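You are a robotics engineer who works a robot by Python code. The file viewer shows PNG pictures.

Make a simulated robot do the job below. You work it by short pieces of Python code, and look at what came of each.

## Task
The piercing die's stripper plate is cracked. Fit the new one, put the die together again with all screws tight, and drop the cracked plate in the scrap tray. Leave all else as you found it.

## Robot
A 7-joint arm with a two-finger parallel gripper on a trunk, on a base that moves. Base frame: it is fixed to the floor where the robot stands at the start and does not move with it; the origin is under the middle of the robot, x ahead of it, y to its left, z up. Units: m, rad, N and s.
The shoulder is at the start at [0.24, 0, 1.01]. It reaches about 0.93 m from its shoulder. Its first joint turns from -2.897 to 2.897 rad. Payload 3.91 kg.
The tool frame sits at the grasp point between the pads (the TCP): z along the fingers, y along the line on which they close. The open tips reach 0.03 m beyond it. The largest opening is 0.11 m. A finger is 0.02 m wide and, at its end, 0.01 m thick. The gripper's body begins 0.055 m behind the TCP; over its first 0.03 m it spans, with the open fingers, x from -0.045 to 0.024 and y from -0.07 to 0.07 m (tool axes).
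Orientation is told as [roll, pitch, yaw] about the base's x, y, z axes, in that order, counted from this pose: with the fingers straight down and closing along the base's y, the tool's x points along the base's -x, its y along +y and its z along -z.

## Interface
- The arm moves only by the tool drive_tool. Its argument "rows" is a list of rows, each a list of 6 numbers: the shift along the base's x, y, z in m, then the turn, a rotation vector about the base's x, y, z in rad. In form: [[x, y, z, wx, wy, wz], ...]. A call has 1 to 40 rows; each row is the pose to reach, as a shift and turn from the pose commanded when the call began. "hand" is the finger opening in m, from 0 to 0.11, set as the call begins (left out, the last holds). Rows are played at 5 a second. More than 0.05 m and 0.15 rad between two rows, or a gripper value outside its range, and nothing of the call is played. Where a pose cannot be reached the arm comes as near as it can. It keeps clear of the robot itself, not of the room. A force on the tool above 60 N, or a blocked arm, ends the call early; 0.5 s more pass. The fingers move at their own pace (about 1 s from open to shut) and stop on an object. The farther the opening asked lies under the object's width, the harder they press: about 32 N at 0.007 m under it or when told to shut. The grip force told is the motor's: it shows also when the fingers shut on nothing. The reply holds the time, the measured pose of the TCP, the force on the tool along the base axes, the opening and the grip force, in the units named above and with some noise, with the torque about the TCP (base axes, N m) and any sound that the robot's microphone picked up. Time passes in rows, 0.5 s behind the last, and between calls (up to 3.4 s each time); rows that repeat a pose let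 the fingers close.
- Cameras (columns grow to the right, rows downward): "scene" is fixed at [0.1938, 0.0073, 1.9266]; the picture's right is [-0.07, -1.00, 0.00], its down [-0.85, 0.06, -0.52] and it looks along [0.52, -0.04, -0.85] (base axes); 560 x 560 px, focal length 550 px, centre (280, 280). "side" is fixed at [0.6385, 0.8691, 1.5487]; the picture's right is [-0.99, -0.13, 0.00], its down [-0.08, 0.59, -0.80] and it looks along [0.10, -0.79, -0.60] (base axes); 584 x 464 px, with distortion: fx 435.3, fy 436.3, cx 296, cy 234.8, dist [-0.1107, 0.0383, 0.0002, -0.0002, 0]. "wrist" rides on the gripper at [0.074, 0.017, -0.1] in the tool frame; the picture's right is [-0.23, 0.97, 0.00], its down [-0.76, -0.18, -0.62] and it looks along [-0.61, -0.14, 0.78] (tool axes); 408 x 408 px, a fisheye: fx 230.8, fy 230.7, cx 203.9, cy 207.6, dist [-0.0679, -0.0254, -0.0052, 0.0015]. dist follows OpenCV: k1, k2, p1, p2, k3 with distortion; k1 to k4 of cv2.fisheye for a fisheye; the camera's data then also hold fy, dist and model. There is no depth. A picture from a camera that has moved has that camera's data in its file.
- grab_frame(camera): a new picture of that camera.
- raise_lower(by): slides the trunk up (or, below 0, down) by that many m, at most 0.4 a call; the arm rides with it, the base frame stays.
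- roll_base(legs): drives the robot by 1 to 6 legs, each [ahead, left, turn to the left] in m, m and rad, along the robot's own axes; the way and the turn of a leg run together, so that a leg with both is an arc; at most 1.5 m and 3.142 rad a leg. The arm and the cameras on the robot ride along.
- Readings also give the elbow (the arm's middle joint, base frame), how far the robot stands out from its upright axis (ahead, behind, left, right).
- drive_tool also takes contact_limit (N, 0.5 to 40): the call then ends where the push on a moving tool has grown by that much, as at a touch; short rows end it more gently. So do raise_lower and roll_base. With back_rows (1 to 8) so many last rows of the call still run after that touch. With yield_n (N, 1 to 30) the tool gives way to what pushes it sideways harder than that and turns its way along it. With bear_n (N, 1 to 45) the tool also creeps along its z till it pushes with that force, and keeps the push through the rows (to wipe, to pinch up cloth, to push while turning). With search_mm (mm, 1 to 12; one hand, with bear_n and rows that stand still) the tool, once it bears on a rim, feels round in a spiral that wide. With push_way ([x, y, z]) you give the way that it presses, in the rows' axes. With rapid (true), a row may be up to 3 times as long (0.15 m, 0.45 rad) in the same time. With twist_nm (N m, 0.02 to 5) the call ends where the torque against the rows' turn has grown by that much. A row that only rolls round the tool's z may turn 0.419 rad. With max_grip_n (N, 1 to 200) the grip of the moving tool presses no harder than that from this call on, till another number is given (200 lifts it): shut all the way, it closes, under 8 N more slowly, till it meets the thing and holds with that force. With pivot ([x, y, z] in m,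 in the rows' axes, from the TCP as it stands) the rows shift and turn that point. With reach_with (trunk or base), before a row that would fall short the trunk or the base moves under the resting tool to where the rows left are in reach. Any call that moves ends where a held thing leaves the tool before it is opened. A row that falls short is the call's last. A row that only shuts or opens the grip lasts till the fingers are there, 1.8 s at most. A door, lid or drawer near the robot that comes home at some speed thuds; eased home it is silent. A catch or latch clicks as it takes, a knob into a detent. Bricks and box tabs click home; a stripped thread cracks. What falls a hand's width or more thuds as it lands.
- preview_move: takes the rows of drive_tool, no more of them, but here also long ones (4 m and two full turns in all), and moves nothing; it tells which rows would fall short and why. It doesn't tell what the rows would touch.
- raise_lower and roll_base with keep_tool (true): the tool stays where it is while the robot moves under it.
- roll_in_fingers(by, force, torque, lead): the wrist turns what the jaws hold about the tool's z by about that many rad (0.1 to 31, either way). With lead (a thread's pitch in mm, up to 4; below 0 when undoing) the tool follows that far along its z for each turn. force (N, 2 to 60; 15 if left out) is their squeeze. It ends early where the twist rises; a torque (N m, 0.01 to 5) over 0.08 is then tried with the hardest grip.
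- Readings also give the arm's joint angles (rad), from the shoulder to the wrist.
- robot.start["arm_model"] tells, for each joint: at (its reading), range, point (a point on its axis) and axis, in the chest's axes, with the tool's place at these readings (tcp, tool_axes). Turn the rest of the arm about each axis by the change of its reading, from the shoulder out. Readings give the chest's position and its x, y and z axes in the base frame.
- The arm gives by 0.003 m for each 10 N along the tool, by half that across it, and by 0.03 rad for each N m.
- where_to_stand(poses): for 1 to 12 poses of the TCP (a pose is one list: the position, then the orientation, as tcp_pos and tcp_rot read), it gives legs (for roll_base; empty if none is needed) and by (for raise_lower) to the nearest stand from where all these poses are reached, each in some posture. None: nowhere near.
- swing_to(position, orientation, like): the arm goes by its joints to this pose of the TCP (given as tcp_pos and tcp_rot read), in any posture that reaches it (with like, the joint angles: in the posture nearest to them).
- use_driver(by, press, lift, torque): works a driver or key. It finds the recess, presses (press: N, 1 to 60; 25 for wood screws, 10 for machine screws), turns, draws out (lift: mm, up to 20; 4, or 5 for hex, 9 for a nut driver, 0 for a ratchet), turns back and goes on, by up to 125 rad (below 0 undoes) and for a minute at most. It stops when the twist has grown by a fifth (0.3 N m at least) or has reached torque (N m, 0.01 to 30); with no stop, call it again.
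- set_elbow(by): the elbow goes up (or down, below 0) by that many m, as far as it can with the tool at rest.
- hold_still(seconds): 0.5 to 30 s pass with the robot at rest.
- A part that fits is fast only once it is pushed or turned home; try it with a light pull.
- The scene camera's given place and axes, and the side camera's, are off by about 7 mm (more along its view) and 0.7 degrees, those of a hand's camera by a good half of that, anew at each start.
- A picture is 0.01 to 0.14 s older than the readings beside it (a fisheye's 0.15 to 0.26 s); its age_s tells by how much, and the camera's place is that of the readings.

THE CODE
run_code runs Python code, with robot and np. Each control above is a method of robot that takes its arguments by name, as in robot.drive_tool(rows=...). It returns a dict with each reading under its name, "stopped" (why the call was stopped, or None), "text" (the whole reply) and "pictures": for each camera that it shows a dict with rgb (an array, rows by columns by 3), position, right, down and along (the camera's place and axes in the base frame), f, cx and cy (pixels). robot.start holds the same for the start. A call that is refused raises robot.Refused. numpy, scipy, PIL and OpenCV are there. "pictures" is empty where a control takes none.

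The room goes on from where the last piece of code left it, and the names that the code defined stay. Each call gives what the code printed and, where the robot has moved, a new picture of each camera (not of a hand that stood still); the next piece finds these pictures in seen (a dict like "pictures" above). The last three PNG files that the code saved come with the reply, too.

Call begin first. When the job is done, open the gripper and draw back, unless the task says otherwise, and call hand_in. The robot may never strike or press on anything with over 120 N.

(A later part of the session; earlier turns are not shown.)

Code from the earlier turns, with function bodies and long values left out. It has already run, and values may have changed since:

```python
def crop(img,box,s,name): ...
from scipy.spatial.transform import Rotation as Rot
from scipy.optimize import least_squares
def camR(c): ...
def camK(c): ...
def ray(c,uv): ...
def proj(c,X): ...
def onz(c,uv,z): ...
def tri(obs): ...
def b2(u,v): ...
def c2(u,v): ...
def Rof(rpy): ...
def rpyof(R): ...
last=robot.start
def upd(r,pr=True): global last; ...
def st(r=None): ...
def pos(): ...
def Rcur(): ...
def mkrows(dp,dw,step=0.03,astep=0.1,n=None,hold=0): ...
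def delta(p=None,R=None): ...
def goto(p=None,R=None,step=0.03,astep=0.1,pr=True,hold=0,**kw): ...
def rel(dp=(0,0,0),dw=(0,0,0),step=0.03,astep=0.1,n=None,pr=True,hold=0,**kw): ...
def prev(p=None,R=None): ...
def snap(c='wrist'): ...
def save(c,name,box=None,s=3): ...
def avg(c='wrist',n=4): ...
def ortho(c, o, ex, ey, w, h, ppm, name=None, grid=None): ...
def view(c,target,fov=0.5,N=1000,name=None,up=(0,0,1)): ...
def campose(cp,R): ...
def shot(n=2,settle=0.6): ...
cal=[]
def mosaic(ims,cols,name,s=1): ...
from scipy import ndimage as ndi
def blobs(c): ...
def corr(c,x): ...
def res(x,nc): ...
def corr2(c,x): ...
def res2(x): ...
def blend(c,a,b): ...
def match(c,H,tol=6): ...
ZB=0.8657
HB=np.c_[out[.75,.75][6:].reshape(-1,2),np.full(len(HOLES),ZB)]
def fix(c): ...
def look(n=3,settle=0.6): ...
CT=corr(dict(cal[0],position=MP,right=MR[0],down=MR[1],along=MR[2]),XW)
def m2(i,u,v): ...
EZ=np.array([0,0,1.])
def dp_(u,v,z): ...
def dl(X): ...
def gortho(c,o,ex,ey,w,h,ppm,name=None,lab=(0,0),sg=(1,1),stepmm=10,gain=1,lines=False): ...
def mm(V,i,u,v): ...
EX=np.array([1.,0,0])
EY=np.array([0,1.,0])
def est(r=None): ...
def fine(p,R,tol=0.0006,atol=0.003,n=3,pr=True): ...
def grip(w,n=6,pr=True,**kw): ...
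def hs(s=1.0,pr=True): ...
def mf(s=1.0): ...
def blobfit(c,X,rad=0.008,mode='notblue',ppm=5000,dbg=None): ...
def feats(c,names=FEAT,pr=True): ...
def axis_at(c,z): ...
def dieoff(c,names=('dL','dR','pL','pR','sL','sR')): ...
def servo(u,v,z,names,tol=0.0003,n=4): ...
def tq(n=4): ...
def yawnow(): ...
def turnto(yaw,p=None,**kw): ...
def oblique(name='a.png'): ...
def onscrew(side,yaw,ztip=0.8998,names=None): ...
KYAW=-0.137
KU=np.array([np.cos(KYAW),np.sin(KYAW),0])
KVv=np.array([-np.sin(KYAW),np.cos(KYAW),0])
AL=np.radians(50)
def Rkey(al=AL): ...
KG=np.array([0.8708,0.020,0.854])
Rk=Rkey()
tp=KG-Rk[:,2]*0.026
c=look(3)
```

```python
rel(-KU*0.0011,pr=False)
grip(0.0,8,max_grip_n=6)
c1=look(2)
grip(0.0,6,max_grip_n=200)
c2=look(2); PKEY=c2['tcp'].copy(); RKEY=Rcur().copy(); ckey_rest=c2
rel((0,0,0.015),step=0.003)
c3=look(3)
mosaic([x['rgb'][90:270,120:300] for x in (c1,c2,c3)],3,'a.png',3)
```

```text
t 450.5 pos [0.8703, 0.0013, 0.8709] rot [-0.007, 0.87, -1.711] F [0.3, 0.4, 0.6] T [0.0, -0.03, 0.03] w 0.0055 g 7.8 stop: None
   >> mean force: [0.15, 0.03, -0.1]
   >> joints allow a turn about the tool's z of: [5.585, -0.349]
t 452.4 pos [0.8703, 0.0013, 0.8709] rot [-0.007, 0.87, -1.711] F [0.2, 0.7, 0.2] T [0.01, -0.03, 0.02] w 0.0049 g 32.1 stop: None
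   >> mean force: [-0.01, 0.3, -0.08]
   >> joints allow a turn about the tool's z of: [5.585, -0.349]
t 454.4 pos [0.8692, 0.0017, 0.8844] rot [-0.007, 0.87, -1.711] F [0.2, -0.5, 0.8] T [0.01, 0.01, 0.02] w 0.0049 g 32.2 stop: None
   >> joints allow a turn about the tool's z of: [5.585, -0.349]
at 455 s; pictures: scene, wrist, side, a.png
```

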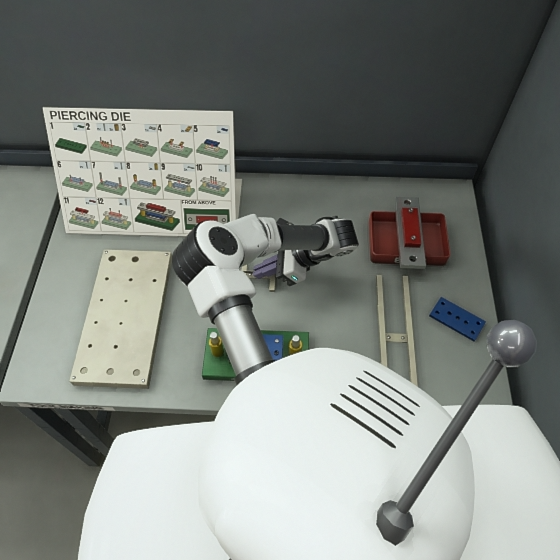

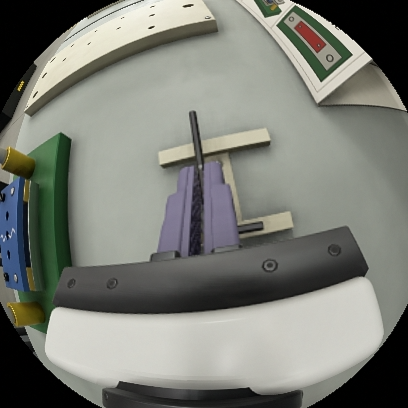

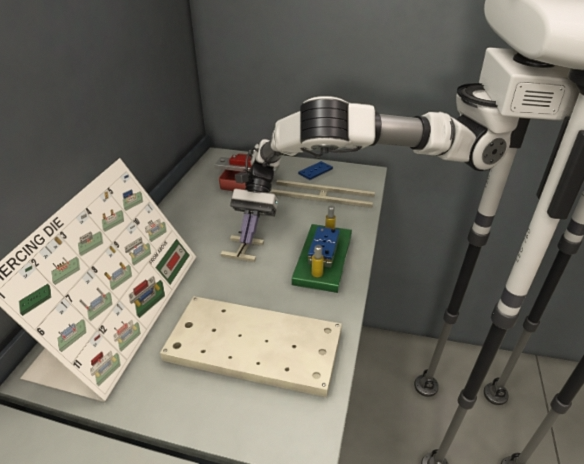

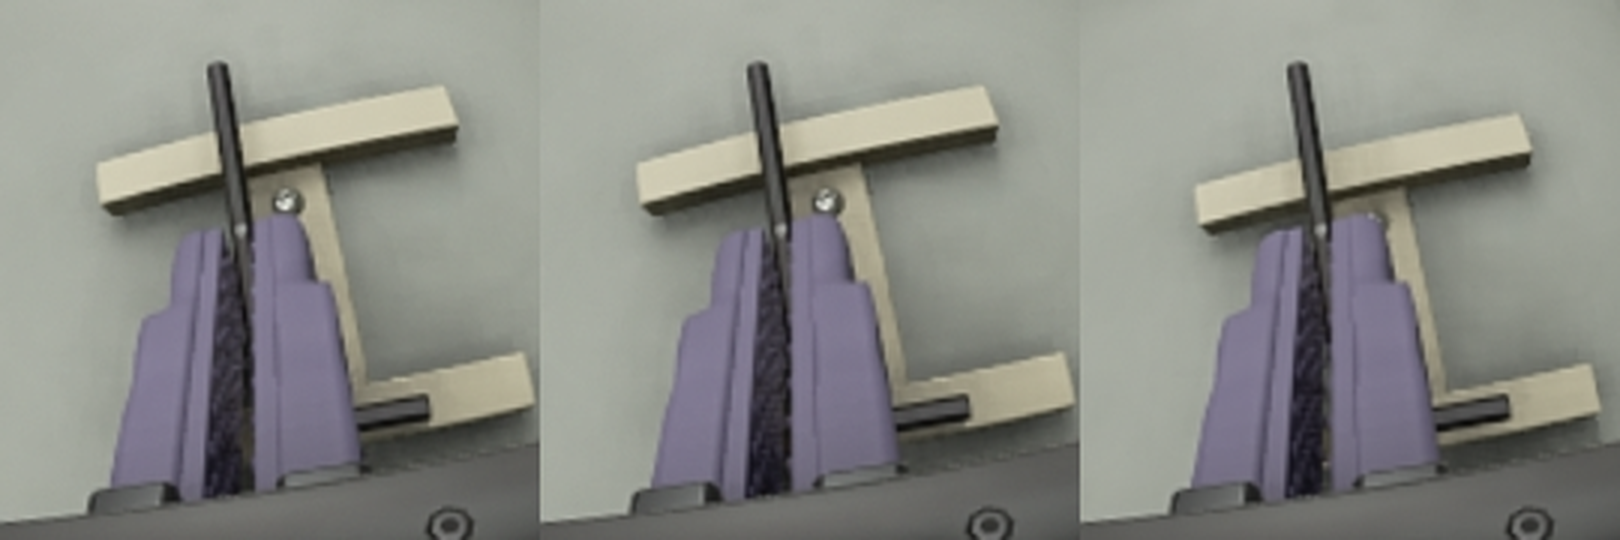

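```python
KTIP_W=np.array([0.8785,0.0765,0.8538])
ktip=(KTIP_W-PKEY)@RKEY; kdir=KVv@RKEY; print(ktip,kdir,proj(CT,ktip),proj(CT,ktip-kdir*0.047))
save(c3,'b.png',(180,100,220,180),12)
rel((0,0,0.1),step=0.02,pr=False)
goto([0.85,0.05,1.05],[0,0,KYAW+1.5*np.pi],pr=False)
turnto(KYAW+0.5*np.pi,[0.80,0.15,1.05])
def align(R,a_tool,b):
    a=R@a_tool; v=np.cross(a,b); ang=np.arctan2(np.linalg.norm(v),a@b)
    return Rot.from_rotvec(v/np.linalg.norm(v)*ang).as_matrix()@R
Rp=align(Rof([0,0,KYAW+0.5*np.pi]),kdir,-EZ); print(rpyof(Rp))
HK=HB[2].copy()
tp=HK+[0,0,0.03]-Rp@ktip; print(tp); r=prev(tp,Rp)
if 'every' in r['text']:
    goto(tp+[0,0,0.04],Rp); goto(tp,Rp,step=0.01,contact_limit=4)
    c=look(3); save(c,'a.png'); print(last['joint angles'],last['elbow'])
```

```text
[ 0.0359 -0.0016  0.0688] [0.6448 0.0021 0.7643] [189.4735 111.5104] [198.1418 167.476 ]
[-0.0028 -0.7008  1.4348]
[0.7594 0.3066 0.9714]
every row is in reach
t 466.5 pos [0.7561, 0.3051, 1.0112] rot [-0.002, -0.699, 1.435] F [0.3, 0.1, -0.8] T [-0.02, 0.03, -0.02] w 0.0049 g 31.6 stop: None
   >> joints allow a turn about the tool's z of: [1.047, -4.363]
t 468.5 pos [0.7587, 0.3067, 0.9712] rot [0.0, -0.708, 1.433] F [-0.1, -0.8, 0.0] T [-0.01, 0.02, 0.03] w 0.0049 g 32.6 stop: None
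   >> joints allow a turn about the tool's z of: [1.396, -4.538]
[-1.475, 1.801, 1.78, 2.007, 2.098, 1.573, 1.122] [0.4193, 0.3097, 1.2271]
at 469 s; pictures: scene, wrist, side, b.png, a.png
```

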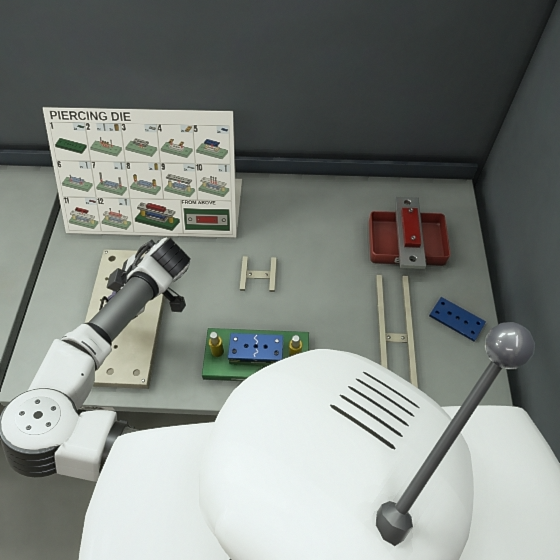

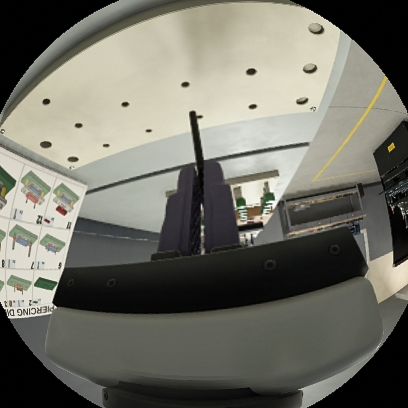

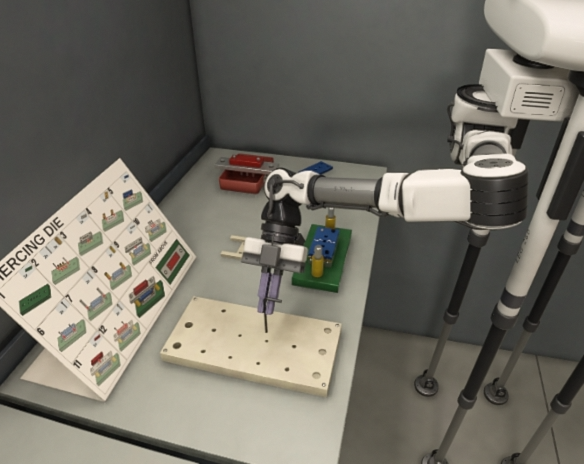

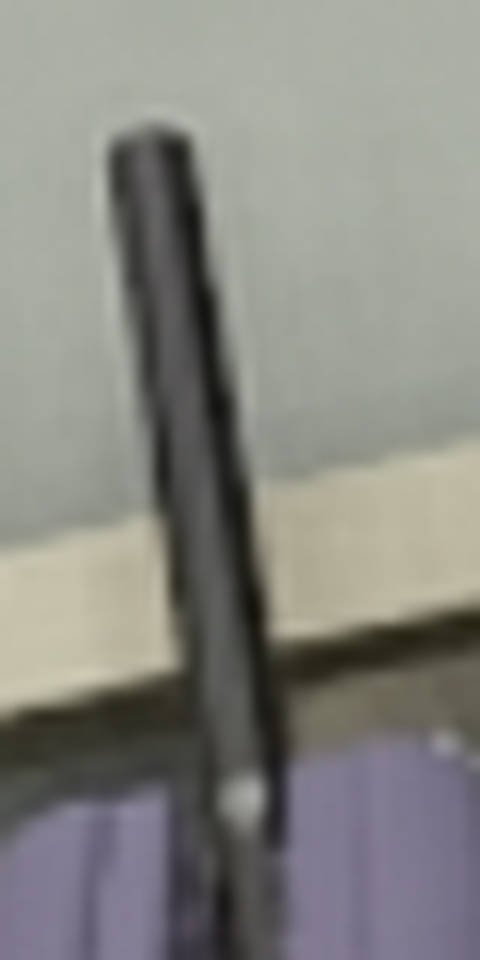

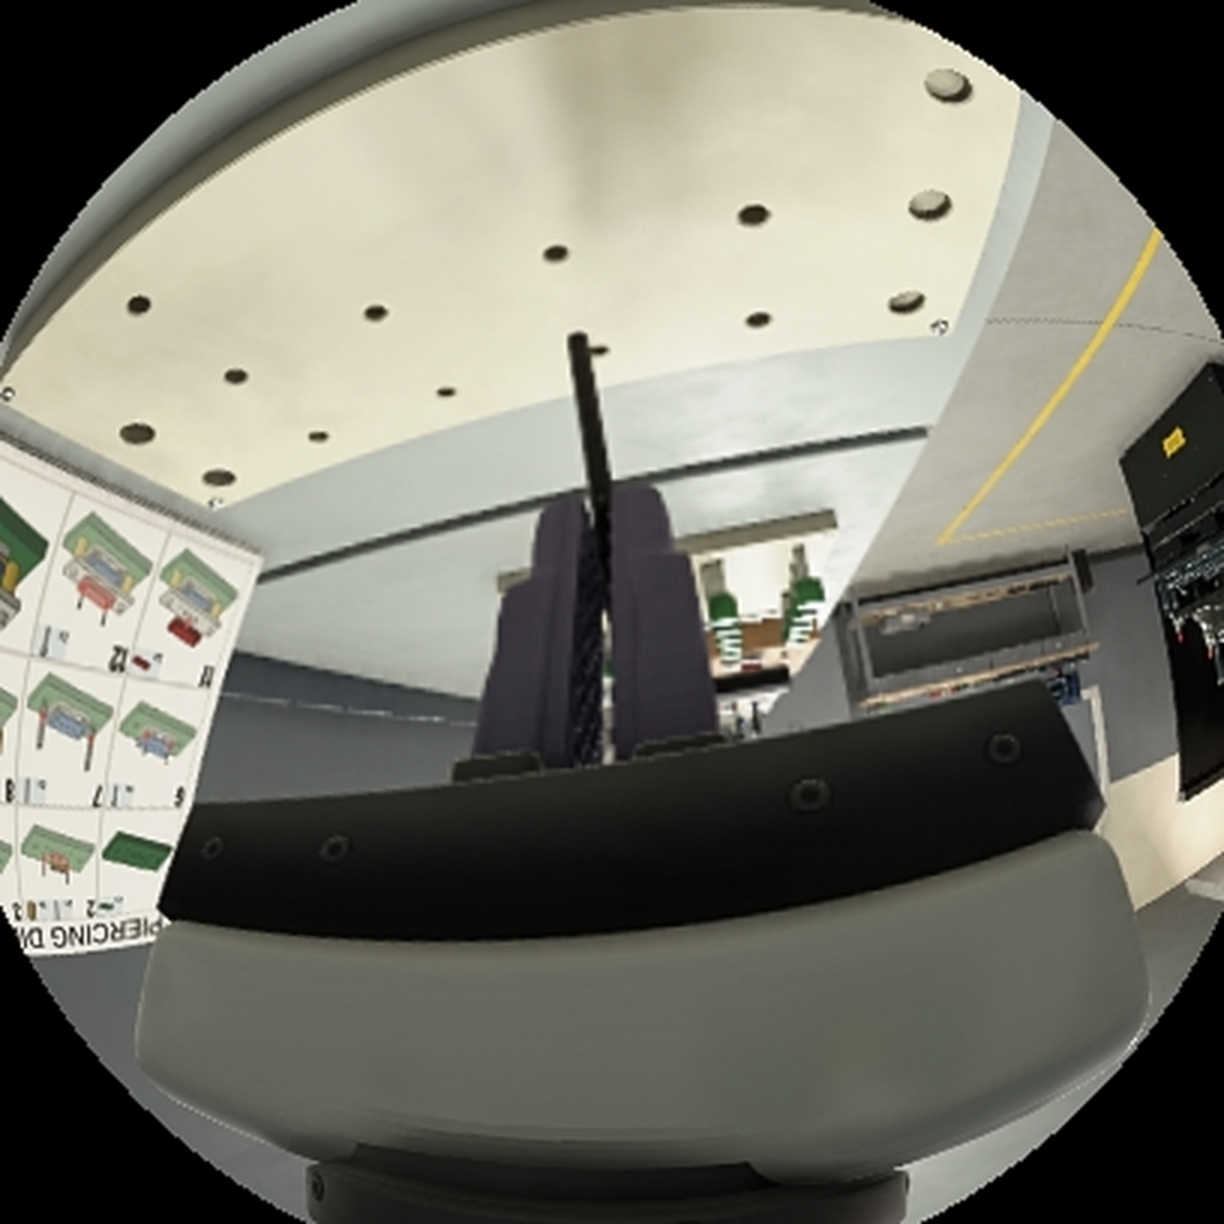

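```python
def moved(c,x):
    # rigid correction of the camera+tool: translation x[:3], rotation x[3:] about the tcp
    o=dict(c); W=Rot.from_rotvec(x[3:6]).as_matrix()
    o['position']=c['tcp']+x[:3]+W@(c['position']-c['tcp']); o['right'],o['down'],o['along']=camR(c)@W.T
    o['tcp']=c['tcp']+x[:3]; o['R']=W@c['R']; return o
def pnp(c,Xs,uvs,sp=0.001,sr=0.002,spx=0.2):
    f=lambda x: np.r_[((proj(moved(c,x),Xs)-uvs)/spx).ravel(),x[:3]/sp,x[3:]/sr]
    s=least_squares(f,np.zeros(6),loss='soft_l1',x_scale=[1e-3]*6)
    return moved(c,s.x),s.x,np.abs(f(s.x)[:-6]).max()*spx
def board_fix(c,skip=()):
    m=[q for q in match(c,HB,4) if q[0] not in skip]
    o,x,e=pnp(c,HB[[q[0] for q in m]],np.array([q[1:] for q in m]))
    print('board n',len(m),'corr',np.round(x*1000,1),'e %.2f'%e); return o
ktip=np.array([0.0362,0.0003,0.0688]); print(proj(CT,ktip))
for dz in (0.012,0.004,0.003):
    c=board_fix(look(2)); t=c['tcp']+c['R']@ktip; e=HK+[0,0,dz]-t; print('tip',t,'err',e*1000)
    rel(e,step=0.004,contact_limit=3,pr=False)
c=board_fix(look(2)); t=c['tcp']+c['R']@ktip; print((t-HK)*1000, c['R']@kdir); save(c,'a.png',(160,80,230,150),12)
```

```text
[191.8388 110.5522]
board n 10 corr [ 0.9 -0.1  0.2  0.2 -1.9 -2.2] e 0.18
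tip [0.7615 0.3236 0.896 ] err [  1.9353  -0.398  -18.2859]
board n 9 corr [ 0.5 -0.7 -0.8 -0.4 -0.7 -1.8] e 0.23
tip [0.7648 0.3227 0.8783] err [-1.3509  0.435  -8.5698]
board n 9 corr [ 0.4 -0.7  1.  -0.5 -0.7 -2.1] e 0.24
tip [0.7626 0.3228 0.8687] err [0.8929 0.4196 0.0086]
board n 9 corr [ 0.7  0.3 -0.  -1.  -1.8 -1. ] e 0.21
[0.2157 0.7878 3.0001] [ 0.0015  0.0073 -1.    ]
at 474 s; pictures: scene, wrist, side, a.png
```

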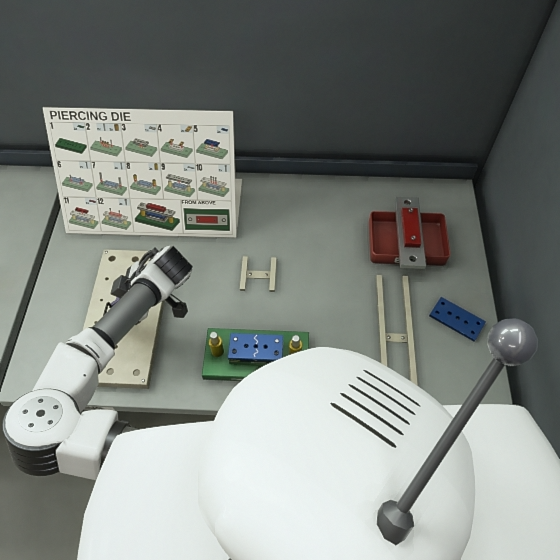

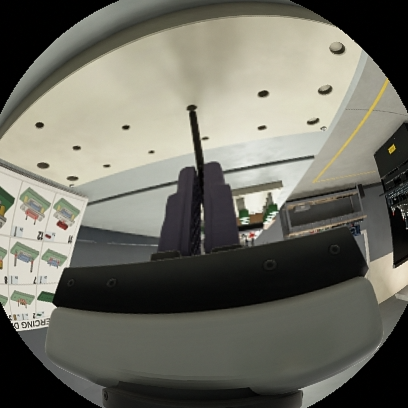

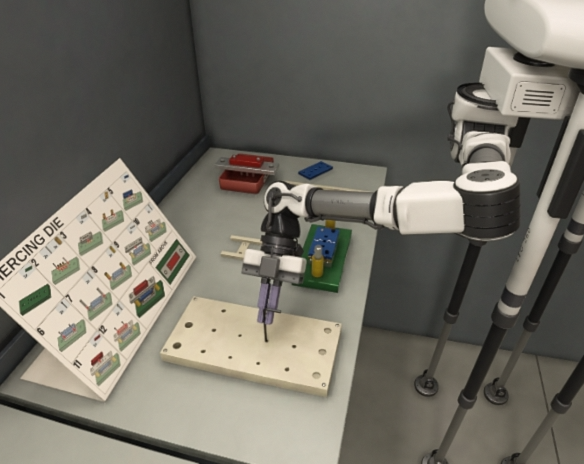

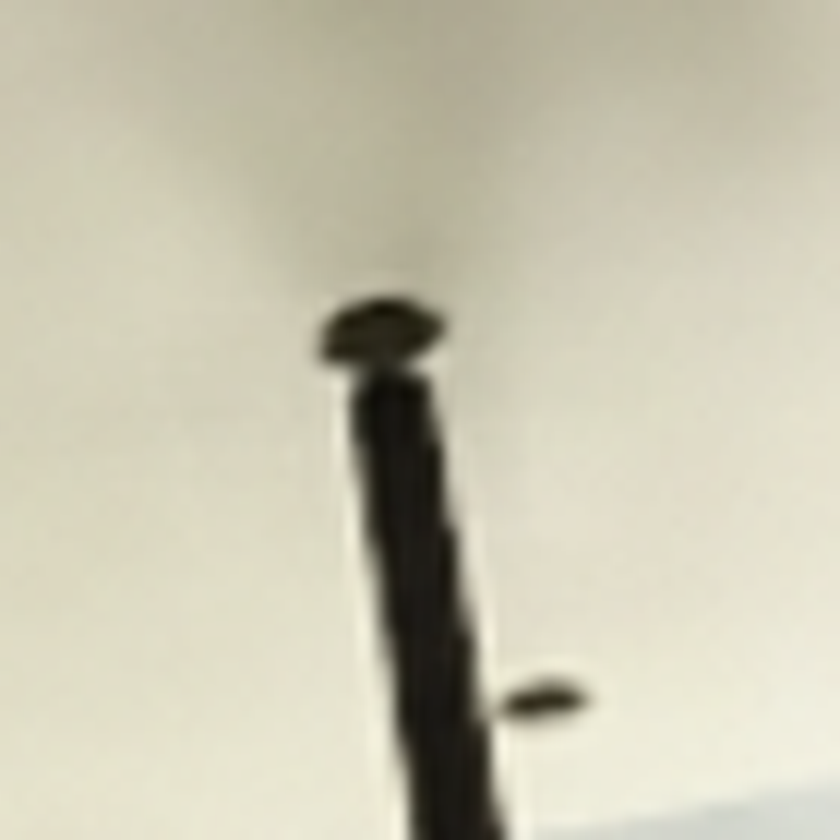

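```python
rel((0,-0.0005,-0.008),step=0.0007,contact_limit=2.5)
c=board_fix(look(2)); t=c['tcp']+c['R']@ktip; print((t-HK)*1000)
if not last['stopped'] and t[2]<HK[2]-0.003:
    rel((0,0,-0.024),step=0.001,contact_limit=2.5)
    c=board_fix(look(2)); t=c['tcp']+c['R']@ktip; print((t-HK)*1000)
save(c,'a.png',(140,80,260,260),6)
```

```text
t 476.2 pos [0.7621, 0.3071, 0.9421] rot [-0.001, -0.709, 1.433] F [-0.2, 0.6, 0.7] T [0.0, 0.01, 0.04] w 0.0049 g 32.2 stop: stopped in row 7: the force on the tool changed by as much as was asked; the commanded pose now lies on the row's line, as far along as the tool got
   >> joints allow a turn about the tool's z of: [1.92, -4.538]
   >> stopped in row 7: the force on the tool changed by as much as was asked; the commanded pose now lies on the row's line, as far along as the tool got
board n 9 corr [ 1.2 -0.8 -0.2 -0.6 -2.1 -4.7] e 0.14
[0.0749 1.382  0.7275]
at 477 s; pictures: scene, wrist, side, a.png
```

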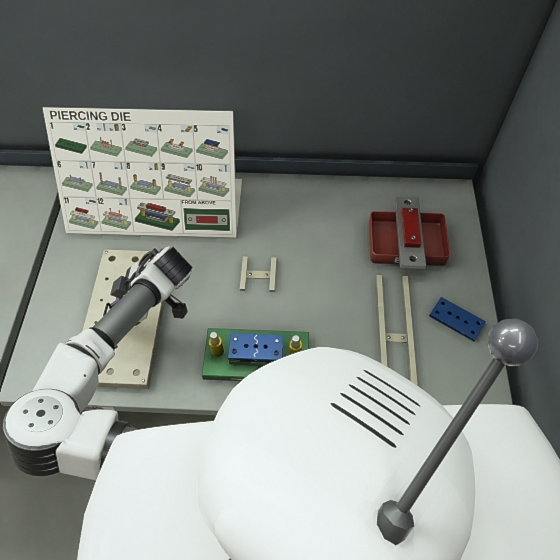

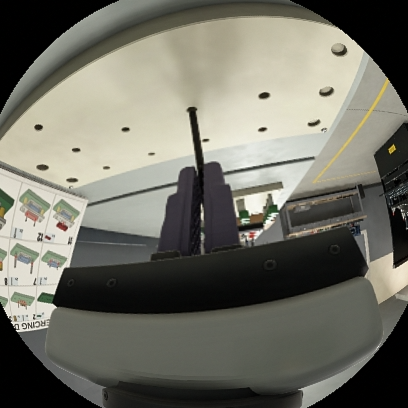

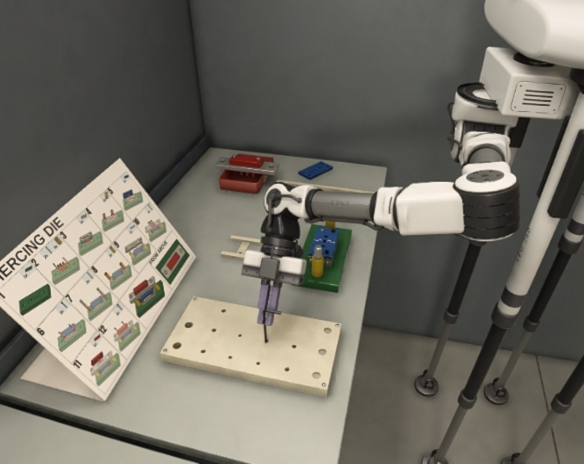

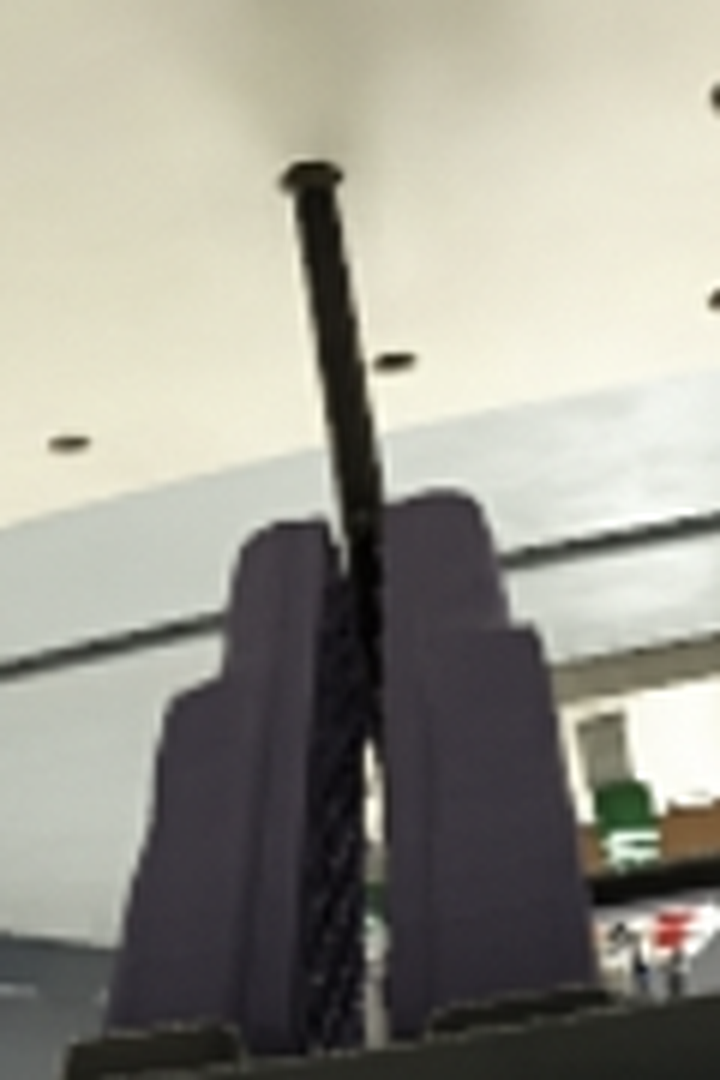

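```python
rel((0,-0.0017,0.0012),pr=False)
c=board_fix(look(2)); t=c['tcp']+c['R']@ktip; print((t-HK)*1000)
r=rel((0,0,-0.007),step=0.0007,contact_limit=2.5)
c=board_fix(look(2)); t=c['tcp']+c['R']@ktip; print((t-HK)*1000)
if not r['stopped']:
    rel((0,0,-0.024),step=0.001,contact_limit=2.5)
    c=board_fix(look(2)); t=c['tcp']+c['R']@ktip; print((t-HK)*1000)
save(c,'a.png',(140,80,260,260),6)
```

```text
board n 9 corr [ 0.8 -0.9 -0.2 -0.4 -2.1 -4.2] e 0.15
[-0.0986 -0.3173  1.6537]
t 479.7 pos [0.7616, 0.3052, 0.9415] rot [0.001, -0.708, 1.437] F [-0.9, 0.5, -1.0] T [-0.04, 0.0, -0.02] w 0.0049 g 31.8 stop: stopped in row 6: the force on the tool changed by as much as was asked; the commanded pose now lies on the row's line, as far along as the tool got
   >> joints allow a turn about the tool's z of: [1.92, -4.538]
   >> stopped in row 6: the force on the tool changed by as much as was asked; the commanded pose now lies on the row's line, as far along as the tool got
board n 9 corr [-0.1 -0.3 -0.2 -0.6 -2.2 -4. ] e 0.33
[-0.2302 -0.8963 -0.0378]
at 480 s; pictures: scene, wrist, side, a.png
```

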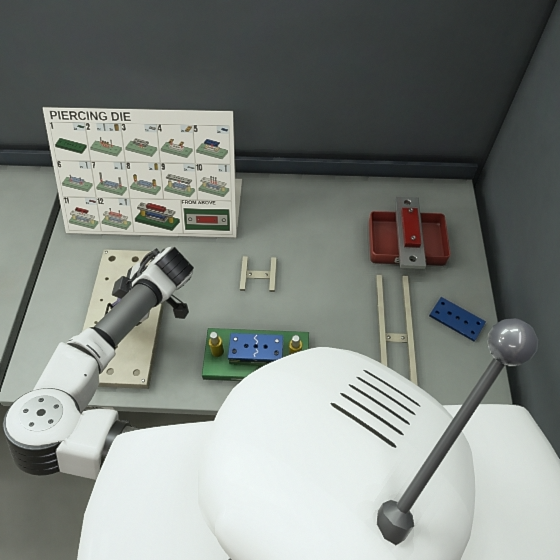

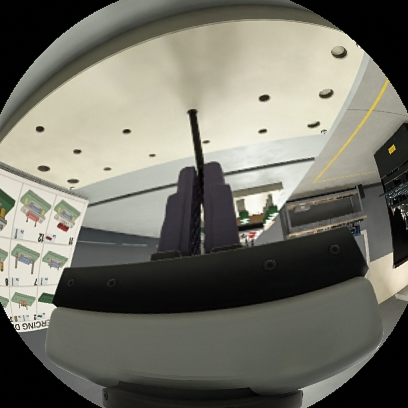

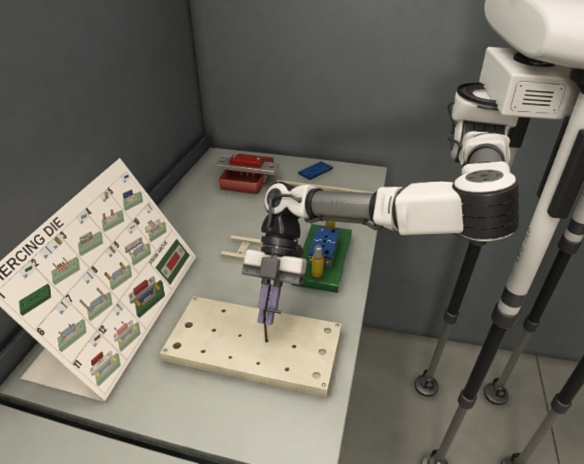

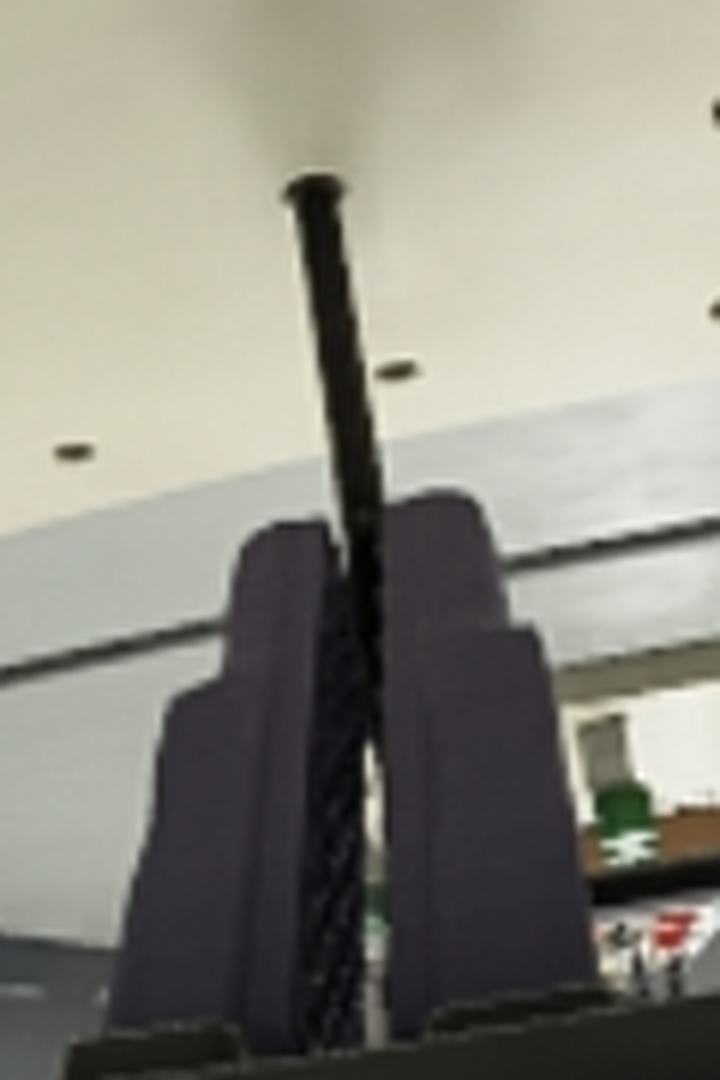

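```python
def tipb():
    c=look(2); m=[q for q in match(c,HB,4)]
    c,x,e=pnp(c,HB[[q[0] for q in m]],np.array([q[1:] for q in m]))
    return (c['tcp']+c['R']@ktip-HK)*1000,c
rel((0.0002,0.0008,0),pr=False); print(tipb()[0],mf())
for i in range(5):
    rel((0,0,-0.0006),pr=False); f=mf(); print(tipb()[0],f,last['torque'])
    if f[2]>4: break
```

```text
[ 0.2427 -0.5556  0.4646] [-1.3  -0.97  1.11]
[ 0.3088 -0.4671  0.4931] [-1.07 -0.98  1.34] [-0.05, 0.08, -0.01]
[ 0.2808 -0.4096  0.4437] [-0.79 -2.04  2.47] [-0.11, 0.07, 0.03]
[-0.1798 -1.1546 -0.4204] [-1.03 -1.12  3.24] [-0.03, 0.09, 0.03]
[-0.0442 -1.2059 -0.5635] [-2.03 -2.15  4.8 ] [-0.07, 0.14, 0.09]
at 490 s; pictures: scene, wrist, side
```

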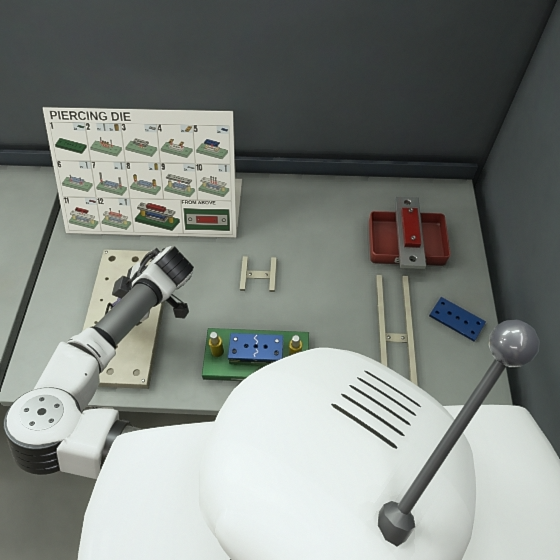

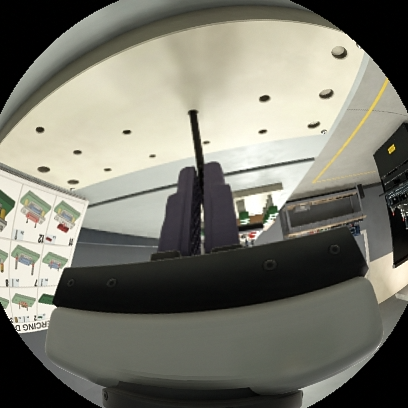

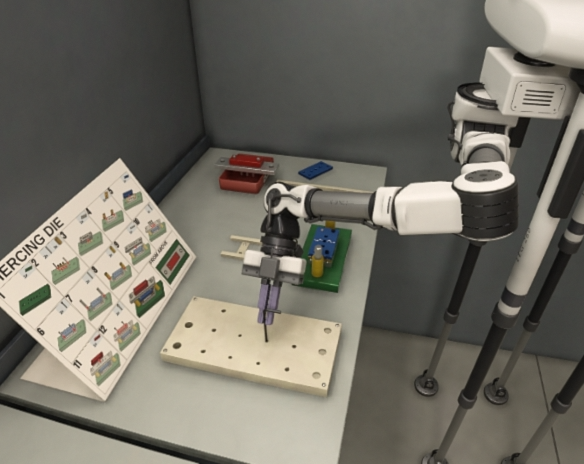

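```python
for i in range(8):
    f=mf(1.0)
    d=np.array([f[0]*0.00016,f[1]*0.00016,-0.0006 if f[2]<3 else 0.0])
    rel(d,pr=False); t=tipb()[0]; print(f,t)
    if t[2]<-3: break
```

```text
[-2.09 -2.07  4.58] [-0.1203 -1.1875 -2.8301]
[-0.79 -2.63 -0.68] [-0.2511 -1.2577 -2.7449]
[-0.47 -1.03  0.14] [-0.2136 -1.1945 -3.8836]
at 496 s; pictures: scene, wrist, side
```

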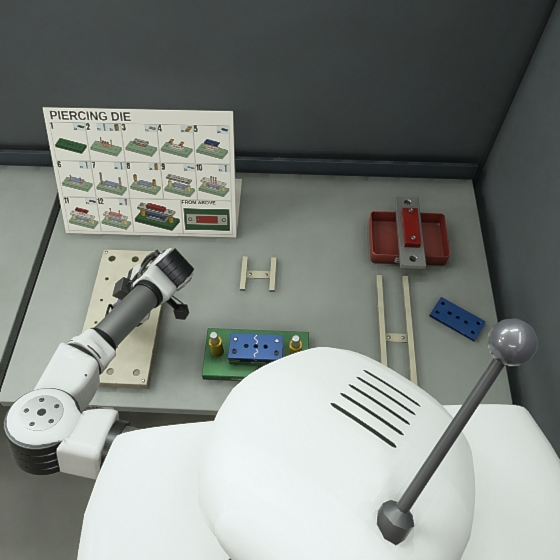

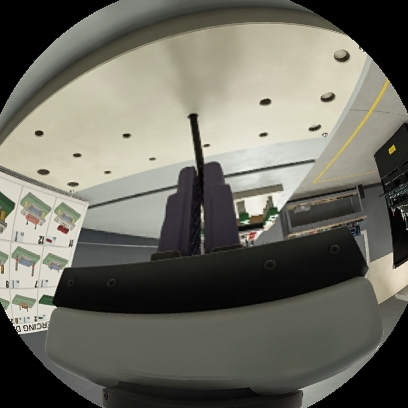

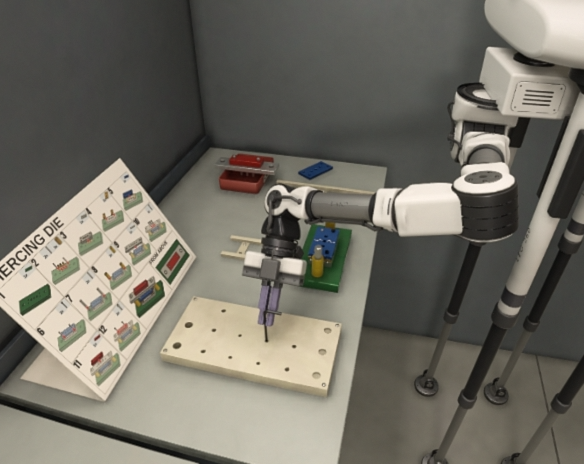

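```python
for i in range(12):
    f=mf(0.6)
    r=rel([f[0]*0.00014,f[1]*0.00014,-0.003],step=0.001,contact_limit=3.5,pr=False); t=tipb()[0]; print(f,t,r['stopped'] is not None)
    if r['stopped']: break
print(mf())
```

```text
[-0.05 -0.19 -0.01] [-0.2972 -1.0271 -7.0457] False
[-0.1  -0.41 -0.37] [ -0.3343  -1.1586 -10.2878] False
[ 0.13  0.02 -0.28] [ -0.7295  -1.2409 -13.2339] False
[ 0.1  -0.22 -0.71] [ -0.6967  -1.3924 -15.7432] False
[-0.26  0.27 -0.35] [ -0.589   -1.358  -19.2839] False
[-0.23 -0.11 -0.16] [ -0.4507  -1.2249 -21.4163] False
[ 0.08 -2.58  0.16] [ -0.1893  -1.3395 -21.3292] True
[-1.74 -0.81 -0.07]
at 513 s; pictures: scene, wrist, side
```

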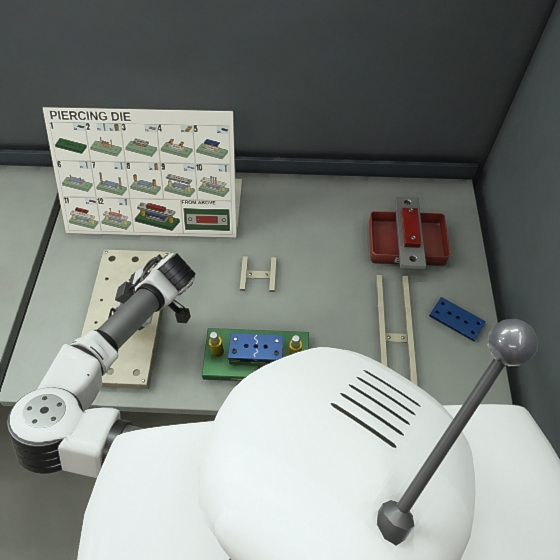

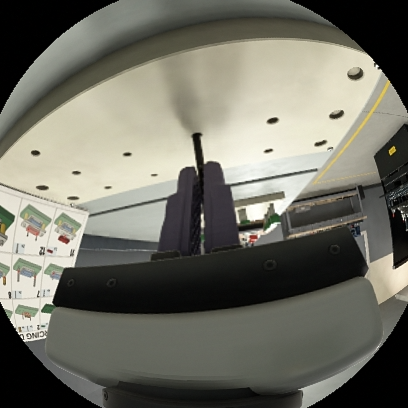

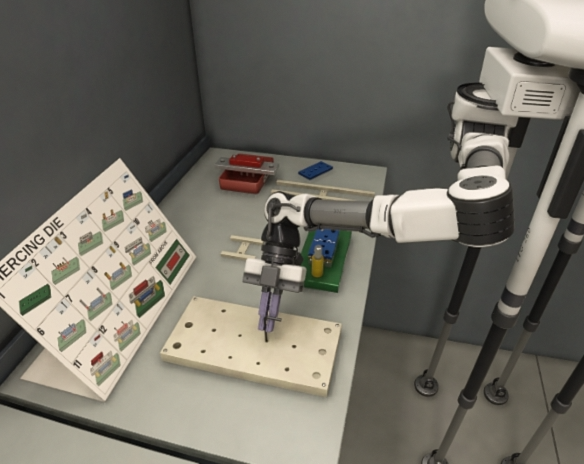

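```python
t,cb=tipb(); PKB=cb['tcp'].copy(); RKB=cb['R'].copy(); ckb=cb
grip(0.016,5)
back=-(Rcur()[:,2]*[1,1,0]); back/=np.linalg.norm(back)
rel(back*0.04,step=0.005,contact_limit=3)
KB=[board_fix(look(3))]
rel(back*0.01+[0,0,0.02],pr=False)
rel([0,0,0.07],pr=False)
goto([0.77,0.29,1.0],[0,-0.3,0.5],pr=False,hand=0.06)
goto([0.765,0.325,0.985],[0,-0.25,0.5],pr=False)
KB.append(board_fix(look(3)))
goto([0.765,0.325,1.0],[0,0,3.0],astep=0.14,pr=False)
KB.append(board_fix(look(3)))
mosaic(KB,2,'a.png',2)
```

```text
t 515.3 pos [0.7617, 0.3062, 0.9204] rot [0.003, -0.706, 1.433] F [-0.2, -1.0, -0.1] T [0.0, -0.02, 0.01] w 0.0156 g 0.1 stop: None
   >> mean force: [-0.28, -0.2, -0.01]
   >> joints allow a turn about the tool's z of: [2.094, -4.712]
t 517.5 pos [0.7545, 0.2668, 0.919] rot [0.003, -0.706, 1.432] F [0.4, 0.0, -0.7] T [0.03, -0.01, -0.03] w 0.0156 g 0.1 stop: None
   >> joints allow a turn about the tool's z of: [2.269, -4.363]
board n 7 corr [ 0.8 -0.3  0.2 -0.2 -2.6 -1.4] e 0.20
board n 8 corr [ 0.4 -0.6  0.8 -0.2 -1.3 -1.5] e 0.16
board n 9 corr [-0.2  0.2  0.1  0.2 -0.1  0. ] e 0.66
at 529 s; pictures: scene, wrist, side, a.png
```

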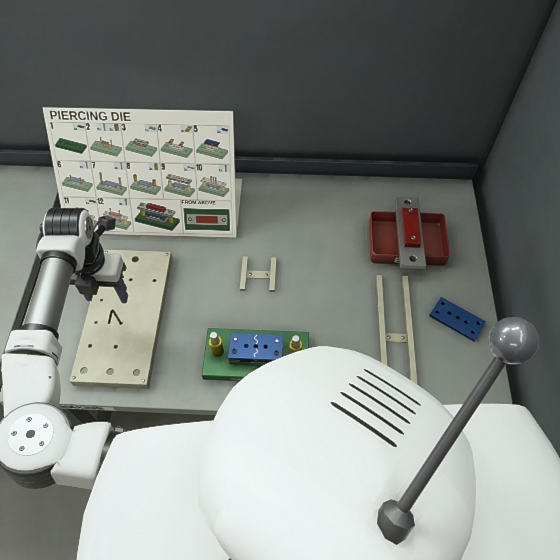

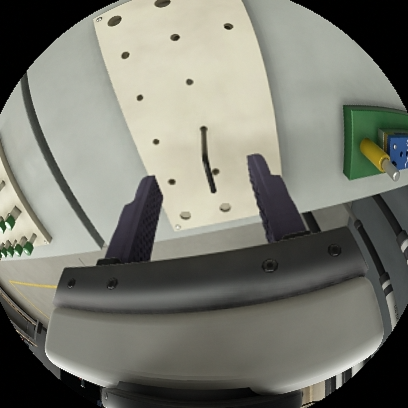

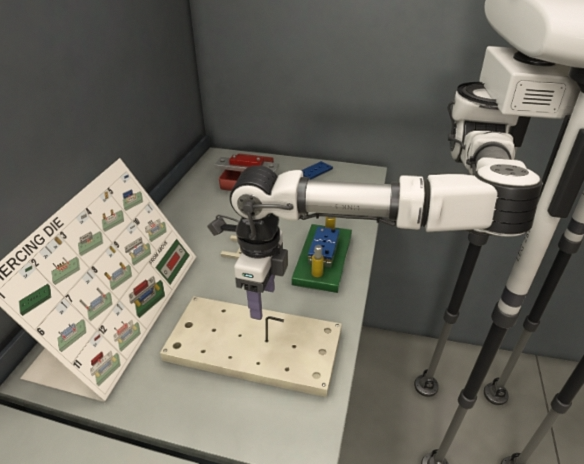

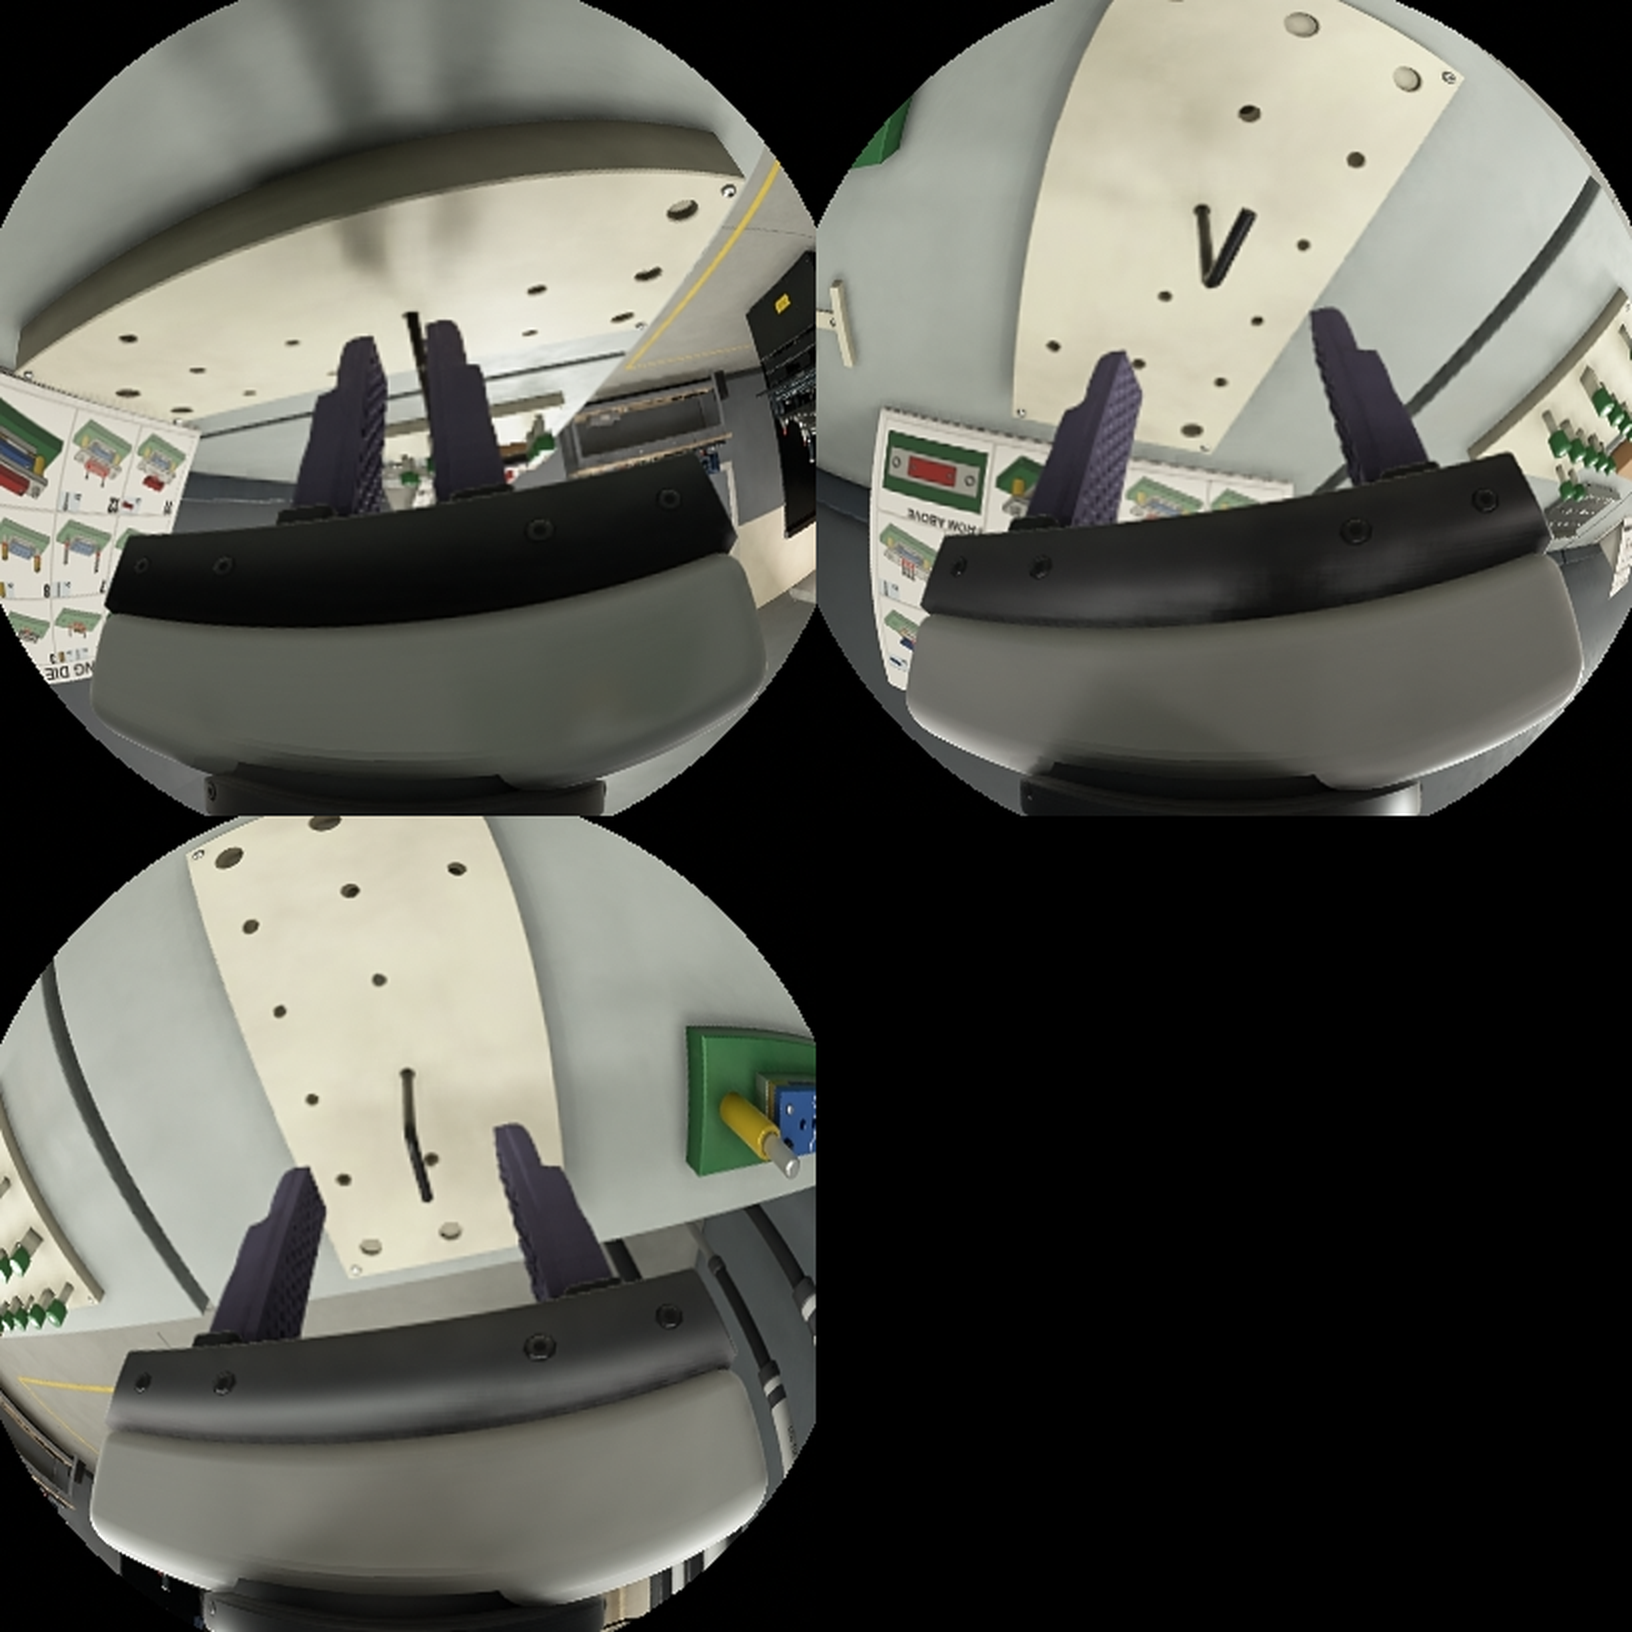

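```python
goto([0.755,0.315,1.0],[0,0,1.43],astep=0.14,pr=False,hand=0.11)
goto([0.755,0.305,0.975],[0,-0.45,1.43],pr=False)
KB.append(board_fix(look(4)))
KL,KS,KR=0.0925,0.0315,0.007
def keypts(tip,a,s,n=(12,4,6),t0=0.03):
    # tip of long leg, a: unit from tip up to the corner, s: unit along the short leg
    corner=tip+a*KL
    P1=[tip+a*t for t in np.linspace(t0,KL-KR-0.002,n[0])]; T1=[a]*n[0]
    P3=[corner+s*t for t in np.linspace(KR+0.003,KS-0.003,n[2])]; T3=[s]*n[2]
    return np.array(P1+P3),np.array(T1+T3)
def ridge(c,X,T,half=7):
    g=c['rgb'].astype(np.float32).mean(2)
    p=proj(c,X); q=proj(c,X+T*0.001); t=(q-p)/np.linalg.norm(q-p); n=np.array([-t[1],t[0]])
    s=np.linspace(-half,half,57); pr=np.mean([ndi.map_coordinates(g,[(p[1]+t[1]*k+s*n[1]),(p[0]+t[0]*k+s*n[0])],order=1) for k in(-1,0,1)],0)
    l,r=pr[:4].mean(),pr[-4:].mean()
    if min(l,r)<130 or pr.min()>110: return None
    bg=np.linspace(l,r,len(s)); w=np.clip((bg-pr)/(bg-100),0,1); w[w<0.15]=0
    return p+n*(w@s/w.sum()),n,w.sum()*(s[1]-s[0])
def keyframe(x):
    a=np.array([x[3],x[4],1.]); a/=np.linalg.norm(a); s=np.array([np.cos(x[5]),np.sin(x[5]),0]); s-=a*(s@a); s/=np.linalg.norm(s)
    return np.array(x[:3]),a,s
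def fitkey(views,x0,H):
    x=np.array(x0,float)
    for it in range(4):
        Pk,Tk=keypts(*keyframe(x)); ob=[]
        for vi,c in enumerate(views):
            for k in range(len(Pk)):
                m=ridge(c,Pk[k],Tk[k])
                if m: ob.append((vi,k,m[0],m[1],m[2]*np.linalg.norm(Pk[k]-c['position'])/230.8))
        def f(x):
            tip,a,s=keyframe(x); Pk,_=keypts(tip,a,s); uv=[proj(c,Pk) for c in views]
            h=tip+a*(H[2]-0.01-tip[2])/a[2]
            return np.r_[[(uv[vi][k]-m)@n for vi,k,m,n,w in ob],(h-H)[:2]/0.0005,(x[2]-x0[2])/0.003]
        s=least_squares(f,x,loss='soft_l1',f_scale=0.3,x_scale=[1e-3]*3+[.01]*3); x=s.x
    print('n',np.bincount([o[0] for o in ob]),'rms',f(x).std(),'width',np.median([o[4] for o in ob]))
    return x
xk=fitkey(KB[1:],[HK[0],HK[1],ZB-0.0214,0,0,KYAW+np.pi],HK); print(xk)
tip,a,s=keyframe(xk); print(tip+a*KL)
gortho(KB[-1],[HK[0]-0.01,HK[1],0.905],-s*[1,1,0],-EZ,0.08,0.09,11000,'a.png',lab=(-0.01,0.905),sg=(1,-1),stepmm=5)
```

```text
board n 9 corr [-0.  -1.  -0.1 -0.2 -1.  -1.3] e 0.15
n [13 17 18] rms 0.08625630354884051 width 0.005470634071369154
[ 0.764   0.3231  0.8433 -0.0393  0.0016  3.0126]
[0.7604 0.3233 0.9357]
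at 534 s; pictures: scene, wrist, side, a.png
```

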